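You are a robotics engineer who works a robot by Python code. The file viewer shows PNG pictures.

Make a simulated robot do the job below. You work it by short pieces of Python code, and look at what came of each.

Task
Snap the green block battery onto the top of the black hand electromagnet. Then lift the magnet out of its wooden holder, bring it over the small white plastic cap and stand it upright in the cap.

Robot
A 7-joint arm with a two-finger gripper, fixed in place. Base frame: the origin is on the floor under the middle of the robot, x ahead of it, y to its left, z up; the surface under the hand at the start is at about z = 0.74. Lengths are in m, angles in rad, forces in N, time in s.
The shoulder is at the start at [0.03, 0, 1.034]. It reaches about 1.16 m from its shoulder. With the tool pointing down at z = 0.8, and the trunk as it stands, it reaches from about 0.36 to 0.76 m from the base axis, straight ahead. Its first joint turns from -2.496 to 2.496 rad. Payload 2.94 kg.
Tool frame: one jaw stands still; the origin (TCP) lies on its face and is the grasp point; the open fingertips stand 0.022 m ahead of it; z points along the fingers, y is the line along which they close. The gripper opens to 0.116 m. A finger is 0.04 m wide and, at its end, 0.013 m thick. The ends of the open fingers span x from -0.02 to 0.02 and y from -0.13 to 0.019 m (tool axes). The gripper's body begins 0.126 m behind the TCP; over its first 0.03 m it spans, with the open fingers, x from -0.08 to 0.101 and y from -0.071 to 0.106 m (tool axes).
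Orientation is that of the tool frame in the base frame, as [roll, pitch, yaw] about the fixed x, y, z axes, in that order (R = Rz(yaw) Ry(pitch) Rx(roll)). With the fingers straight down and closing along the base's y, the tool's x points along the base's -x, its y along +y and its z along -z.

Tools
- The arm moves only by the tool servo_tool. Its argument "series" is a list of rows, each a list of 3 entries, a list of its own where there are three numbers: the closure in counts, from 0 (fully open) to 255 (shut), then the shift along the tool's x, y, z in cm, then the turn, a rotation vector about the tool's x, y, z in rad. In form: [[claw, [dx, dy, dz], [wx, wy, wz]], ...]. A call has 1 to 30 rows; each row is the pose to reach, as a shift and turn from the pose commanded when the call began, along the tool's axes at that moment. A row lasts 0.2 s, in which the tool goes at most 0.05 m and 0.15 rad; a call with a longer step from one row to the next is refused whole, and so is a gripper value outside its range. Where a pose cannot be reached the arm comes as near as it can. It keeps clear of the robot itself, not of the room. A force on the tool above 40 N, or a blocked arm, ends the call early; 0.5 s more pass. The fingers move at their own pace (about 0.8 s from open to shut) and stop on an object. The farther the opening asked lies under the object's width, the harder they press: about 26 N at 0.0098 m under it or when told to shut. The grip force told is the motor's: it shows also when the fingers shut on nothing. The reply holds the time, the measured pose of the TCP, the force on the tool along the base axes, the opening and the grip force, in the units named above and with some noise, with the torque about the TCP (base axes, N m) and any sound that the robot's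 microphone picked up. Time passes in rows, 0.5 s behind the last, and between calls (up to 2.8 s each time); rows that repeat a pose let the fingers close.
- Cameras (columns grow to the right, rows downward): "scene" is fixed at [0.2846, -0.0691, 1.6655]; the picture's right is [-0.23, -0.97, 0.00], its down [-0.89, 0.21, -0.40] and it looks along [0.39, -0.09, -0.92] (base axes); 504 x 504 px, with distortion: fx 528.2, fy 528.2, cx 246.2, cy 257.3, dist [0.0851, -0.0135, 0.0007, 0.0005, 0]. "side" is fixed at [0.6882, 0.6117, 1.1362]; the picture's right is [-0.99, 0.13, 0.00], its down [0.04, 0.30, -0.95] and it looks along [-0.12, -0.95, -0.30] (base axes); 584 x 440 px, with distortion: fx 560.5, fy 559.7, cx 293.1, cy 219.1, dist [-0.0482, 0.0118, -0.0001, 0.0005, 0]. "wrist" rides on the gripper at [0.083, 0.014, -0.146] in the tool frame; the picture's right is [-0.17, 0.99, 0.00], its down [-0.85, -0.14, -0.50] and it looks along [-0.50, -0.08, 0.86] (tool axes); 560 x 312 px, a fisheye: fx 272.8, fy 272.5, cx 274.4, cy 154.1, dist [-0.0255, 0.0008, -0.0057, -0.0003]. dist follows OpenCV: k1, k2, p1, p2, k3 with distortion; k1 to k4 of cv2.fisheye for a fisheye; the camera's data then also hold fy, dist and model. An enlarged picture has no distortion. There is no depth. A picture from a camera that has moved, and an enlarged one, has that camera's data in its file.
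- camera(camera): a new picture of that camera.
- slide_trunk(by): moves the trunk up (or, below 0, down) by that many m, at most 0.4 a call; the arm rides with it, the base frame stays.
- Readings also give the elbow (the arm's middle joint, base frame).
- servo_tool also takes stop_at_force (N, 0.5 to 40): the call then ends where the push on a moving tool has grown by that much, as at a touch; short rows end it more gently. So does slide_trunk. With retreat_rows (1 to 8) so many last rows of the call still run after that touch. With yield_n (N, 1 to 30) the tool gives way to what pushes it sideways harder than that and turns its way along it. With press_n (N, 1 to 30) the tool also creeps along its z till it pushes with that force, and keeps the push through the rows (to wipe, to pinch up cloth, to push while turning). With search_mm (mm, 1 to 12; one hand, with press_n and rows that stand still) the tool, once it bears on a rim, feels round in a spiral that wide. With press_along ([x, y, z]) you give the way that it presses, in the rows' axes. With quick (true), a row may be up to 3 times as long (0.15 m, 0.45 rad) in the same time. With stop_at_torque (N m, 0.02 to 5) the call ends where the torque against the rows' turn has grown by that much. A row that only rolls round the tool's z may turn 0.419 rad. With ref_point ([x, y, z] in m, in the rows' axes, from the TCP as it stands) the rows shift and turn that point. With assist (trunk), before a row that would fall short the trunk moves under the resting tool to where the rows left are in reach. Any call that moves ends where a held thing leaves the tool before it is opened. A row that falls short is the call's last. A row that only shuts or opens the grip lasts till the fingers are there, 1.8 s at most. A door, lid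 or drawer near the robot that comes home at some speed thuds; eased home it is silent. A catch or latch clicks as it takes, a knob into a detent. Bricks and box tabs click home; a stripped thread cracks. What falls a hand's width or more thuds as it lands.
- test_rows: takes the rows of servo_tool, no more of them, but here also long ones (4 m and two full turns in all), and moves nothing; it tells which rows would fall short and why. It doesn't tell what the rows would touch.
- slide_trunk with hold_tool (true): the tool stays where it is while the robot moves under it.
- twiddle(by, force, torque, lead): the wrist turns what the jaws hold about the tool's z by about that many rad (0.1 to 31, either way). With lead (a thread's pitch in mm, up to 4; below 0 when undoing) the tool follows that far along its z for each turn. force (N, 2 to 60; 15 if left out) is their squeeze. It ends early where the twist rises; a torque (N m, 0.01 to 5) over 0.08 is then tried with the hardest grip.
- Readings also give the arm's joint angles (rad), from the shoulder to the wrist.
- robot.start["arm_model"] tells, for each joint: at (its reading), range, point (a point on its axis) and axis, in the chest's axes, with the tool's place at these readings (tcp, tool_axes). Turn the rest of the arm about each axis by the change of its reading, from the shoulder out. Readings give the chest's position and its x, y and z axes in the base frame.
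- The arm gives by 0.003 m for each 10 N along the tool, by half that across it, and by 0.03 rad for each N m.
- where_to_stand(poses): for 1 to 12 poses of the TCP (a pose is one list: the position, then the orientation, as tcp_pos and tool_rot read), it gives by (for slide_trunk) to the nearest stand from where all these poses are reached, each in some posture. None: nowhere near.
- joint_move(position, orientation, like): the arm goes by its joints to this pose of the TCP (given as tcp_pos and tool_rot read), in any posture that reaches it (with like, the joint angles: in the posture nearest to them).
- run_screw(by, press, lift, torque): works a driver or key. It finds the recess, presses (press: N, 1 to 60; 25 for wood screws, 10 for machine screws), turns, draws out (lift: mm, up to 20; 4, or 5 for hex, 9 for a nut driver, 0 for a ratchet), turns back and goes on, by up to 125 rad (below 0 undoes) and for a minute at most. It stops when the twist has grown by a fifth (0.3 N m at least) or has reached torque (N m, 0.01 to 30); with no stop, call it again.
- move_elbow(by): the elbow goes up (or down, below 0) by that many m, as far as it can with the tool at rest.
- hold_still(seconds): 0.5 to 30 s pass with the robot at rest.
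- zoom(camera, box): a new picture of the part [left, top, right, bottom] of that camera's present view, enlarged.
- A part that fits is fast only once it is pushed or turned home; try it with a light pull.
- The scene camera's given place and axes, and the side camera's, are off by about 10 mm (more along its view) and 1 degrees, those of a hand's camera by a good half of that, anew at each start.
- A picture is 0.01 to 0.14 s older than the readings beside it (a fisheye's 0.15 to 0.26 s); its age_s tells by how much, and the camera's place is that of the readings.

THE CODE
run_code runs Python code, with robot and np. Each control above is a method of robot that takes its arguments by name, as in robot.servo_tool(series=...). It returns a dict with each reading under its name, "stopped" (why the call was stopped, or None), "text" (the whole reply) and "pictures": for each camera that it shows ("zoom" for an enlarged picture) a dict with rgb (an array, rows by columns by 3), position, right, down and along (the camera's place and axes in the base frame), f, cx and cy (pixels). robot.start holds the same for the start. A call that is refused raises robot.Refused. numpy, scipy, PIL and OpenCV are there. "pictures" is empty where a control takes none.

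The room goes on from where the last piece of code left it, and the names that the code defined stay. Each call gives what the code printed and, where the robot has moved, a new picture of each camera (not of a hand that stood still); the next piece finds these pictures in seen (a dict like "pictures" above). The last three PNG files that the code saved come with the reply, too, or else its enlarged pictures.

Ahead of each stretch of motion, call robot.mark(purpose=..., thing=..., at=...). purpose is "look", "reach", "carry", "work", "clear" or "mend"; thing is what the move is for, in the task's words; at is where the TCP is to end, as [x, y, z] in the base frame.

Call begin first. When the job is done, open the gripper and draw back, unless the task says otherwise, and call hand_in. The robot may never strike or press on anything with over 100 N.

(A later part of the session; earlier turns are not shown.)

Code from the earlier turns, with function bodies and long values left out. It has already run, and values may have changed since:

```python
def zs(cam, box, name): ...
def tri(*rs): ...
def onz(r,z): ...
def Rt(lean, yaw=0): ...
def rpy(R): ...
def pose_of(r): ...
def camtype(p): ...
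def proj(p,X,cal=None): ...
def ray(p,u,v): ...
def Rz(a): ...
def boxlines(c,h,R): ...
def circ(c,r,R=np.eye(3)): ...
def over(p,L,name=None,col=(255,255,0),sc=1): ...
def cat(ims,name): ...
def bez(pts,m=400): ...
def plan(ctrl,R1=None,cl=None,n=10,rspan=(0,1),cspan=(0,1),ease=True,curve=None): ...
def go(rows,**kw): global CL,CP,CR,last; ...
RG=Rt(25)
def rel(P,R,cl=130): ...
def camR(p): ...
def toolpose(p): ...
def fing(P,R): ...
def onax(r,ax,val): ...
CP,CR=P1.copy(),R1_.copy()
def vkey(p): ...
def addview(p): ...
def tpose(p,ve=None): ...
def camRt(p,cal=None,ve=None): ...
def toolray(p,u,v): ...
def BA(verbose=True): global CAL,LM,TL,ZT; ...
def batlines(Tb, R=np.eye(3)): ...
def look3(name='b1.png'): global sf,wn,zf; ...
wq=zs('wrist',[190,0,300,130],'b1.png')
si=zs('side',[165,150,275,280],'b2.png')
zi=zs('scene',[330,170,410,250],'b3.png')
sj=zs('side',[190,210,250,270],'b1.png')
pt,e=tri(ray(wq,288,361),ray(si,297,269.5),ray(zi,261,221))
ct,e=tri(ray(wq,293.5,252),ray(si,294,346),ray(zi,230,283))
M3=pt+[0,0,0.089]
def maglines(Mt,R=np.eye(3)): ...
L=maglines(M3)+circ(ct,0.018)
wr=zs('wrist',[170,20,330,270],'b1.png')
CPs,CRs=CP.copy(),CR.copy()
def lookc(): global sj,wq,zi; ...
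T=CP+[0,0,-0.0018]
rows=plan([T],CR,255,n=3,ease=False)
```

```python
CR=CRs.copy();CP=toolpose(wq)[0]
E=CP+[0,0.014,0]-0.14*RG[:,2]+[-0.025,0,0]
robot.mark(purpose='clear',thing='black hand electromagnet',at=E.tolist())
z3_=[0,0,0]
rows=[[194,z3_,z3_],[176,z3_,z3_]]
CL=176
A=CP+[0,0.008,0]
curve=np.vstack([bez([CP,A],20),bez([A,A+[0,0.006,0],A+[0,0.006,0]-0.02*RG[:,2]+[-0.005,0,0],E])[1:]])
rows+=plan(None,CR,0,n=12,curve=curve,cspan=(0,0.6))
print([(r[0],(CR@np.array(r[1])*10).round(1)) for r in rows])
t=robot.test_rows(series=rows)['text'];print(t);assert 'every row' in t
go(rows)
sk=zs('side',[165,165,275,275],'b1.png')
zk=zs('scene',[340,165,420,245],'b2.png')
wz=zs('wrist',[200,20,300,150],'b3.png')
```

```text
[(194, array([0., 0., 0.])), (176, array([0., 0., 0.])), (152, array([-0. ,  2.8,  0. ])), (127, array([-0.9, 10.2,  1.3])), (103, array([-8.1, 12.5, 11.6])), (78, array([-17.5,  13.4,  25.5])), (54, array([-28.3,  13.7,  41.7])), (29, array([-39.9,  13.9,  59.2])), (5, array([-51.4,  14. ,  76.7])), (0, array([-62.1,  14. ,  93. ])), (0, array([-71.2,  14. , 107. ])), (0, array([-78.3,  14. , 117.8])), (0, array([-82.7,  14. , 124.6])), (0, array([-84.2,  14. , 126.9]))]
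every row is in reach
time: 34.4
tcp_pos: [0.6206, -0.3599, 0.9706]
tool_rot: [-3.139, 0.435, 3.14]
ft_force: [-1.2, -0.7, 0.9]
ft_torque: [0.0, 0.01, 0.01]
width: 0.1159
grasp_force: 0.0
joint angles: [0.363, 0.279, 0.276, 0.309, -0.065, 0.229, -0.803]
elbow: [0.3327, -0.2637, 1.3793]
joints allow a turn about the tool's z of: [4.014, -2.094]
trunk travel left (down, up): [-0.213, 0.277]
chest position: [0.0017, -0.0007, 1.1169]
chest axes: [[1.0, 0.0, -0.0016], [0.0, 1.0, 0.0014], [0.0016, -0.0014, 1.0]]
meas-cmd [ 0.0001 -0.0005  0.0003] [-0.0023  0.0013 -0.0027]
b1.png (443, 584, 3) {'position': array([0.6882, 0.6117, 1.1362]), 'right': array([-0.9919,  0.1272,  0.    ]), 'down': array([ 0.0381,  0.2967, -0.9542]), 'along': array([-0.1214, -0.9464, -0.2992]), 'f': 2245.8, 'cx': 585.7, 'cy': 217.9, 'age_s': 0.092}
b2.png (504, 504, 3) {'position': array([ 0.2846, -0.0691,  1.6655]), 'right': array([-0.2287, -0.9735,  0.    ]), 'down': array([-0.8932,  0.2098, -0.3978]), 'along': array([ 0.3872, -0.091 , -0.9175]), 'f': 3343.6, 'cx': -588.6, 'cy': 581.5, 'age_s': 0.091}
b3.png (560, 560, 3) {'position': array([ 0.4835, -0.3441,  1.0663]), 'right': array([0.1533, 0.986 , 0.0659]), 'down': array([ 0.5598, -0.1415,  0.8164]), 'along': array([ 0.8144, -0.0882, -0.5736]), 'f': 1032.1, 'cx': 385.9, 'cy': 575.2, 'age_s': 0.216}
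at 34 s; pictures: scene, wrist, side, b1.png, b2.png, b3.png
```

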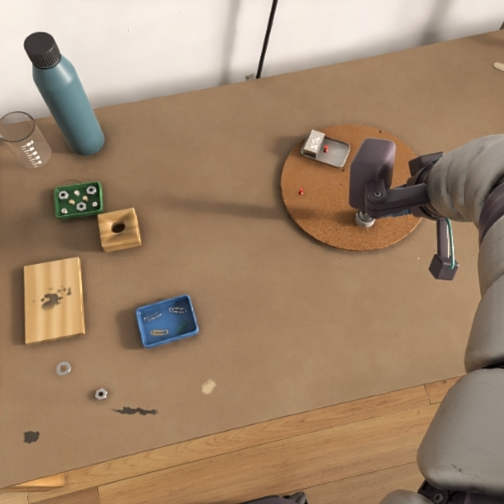

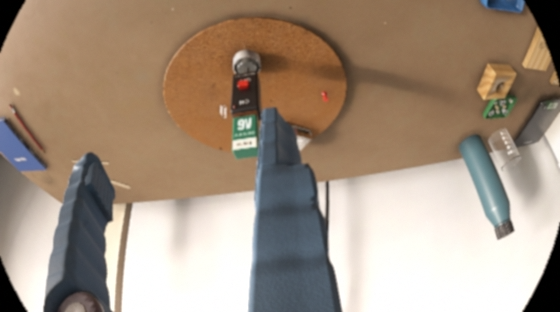

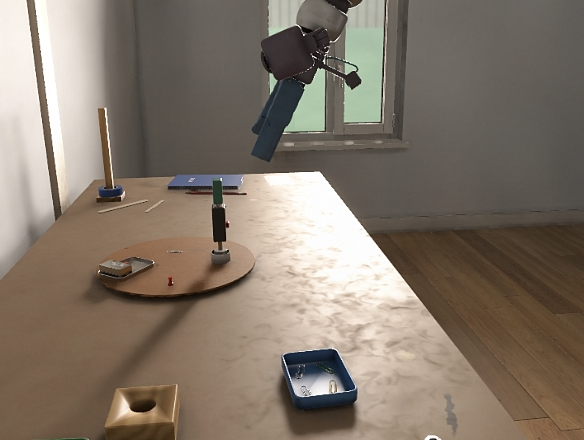

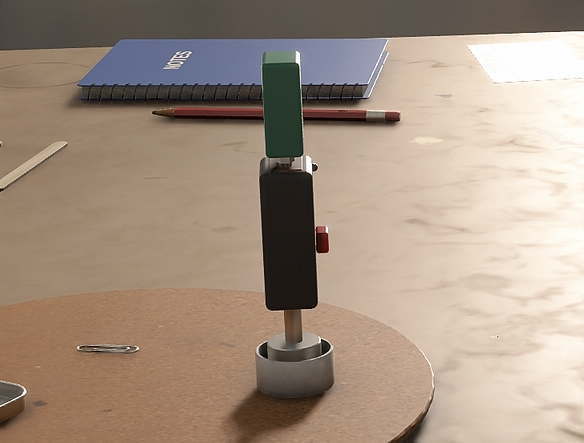

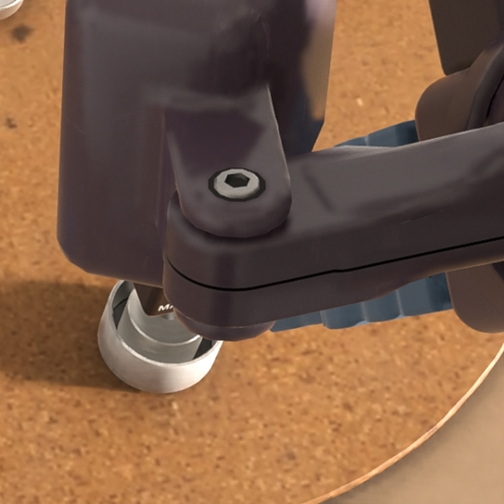

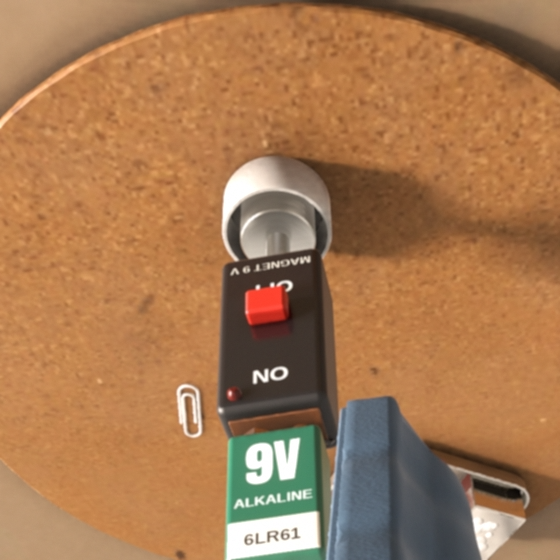

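Request:
hand_in()

```text
Handed in.
```

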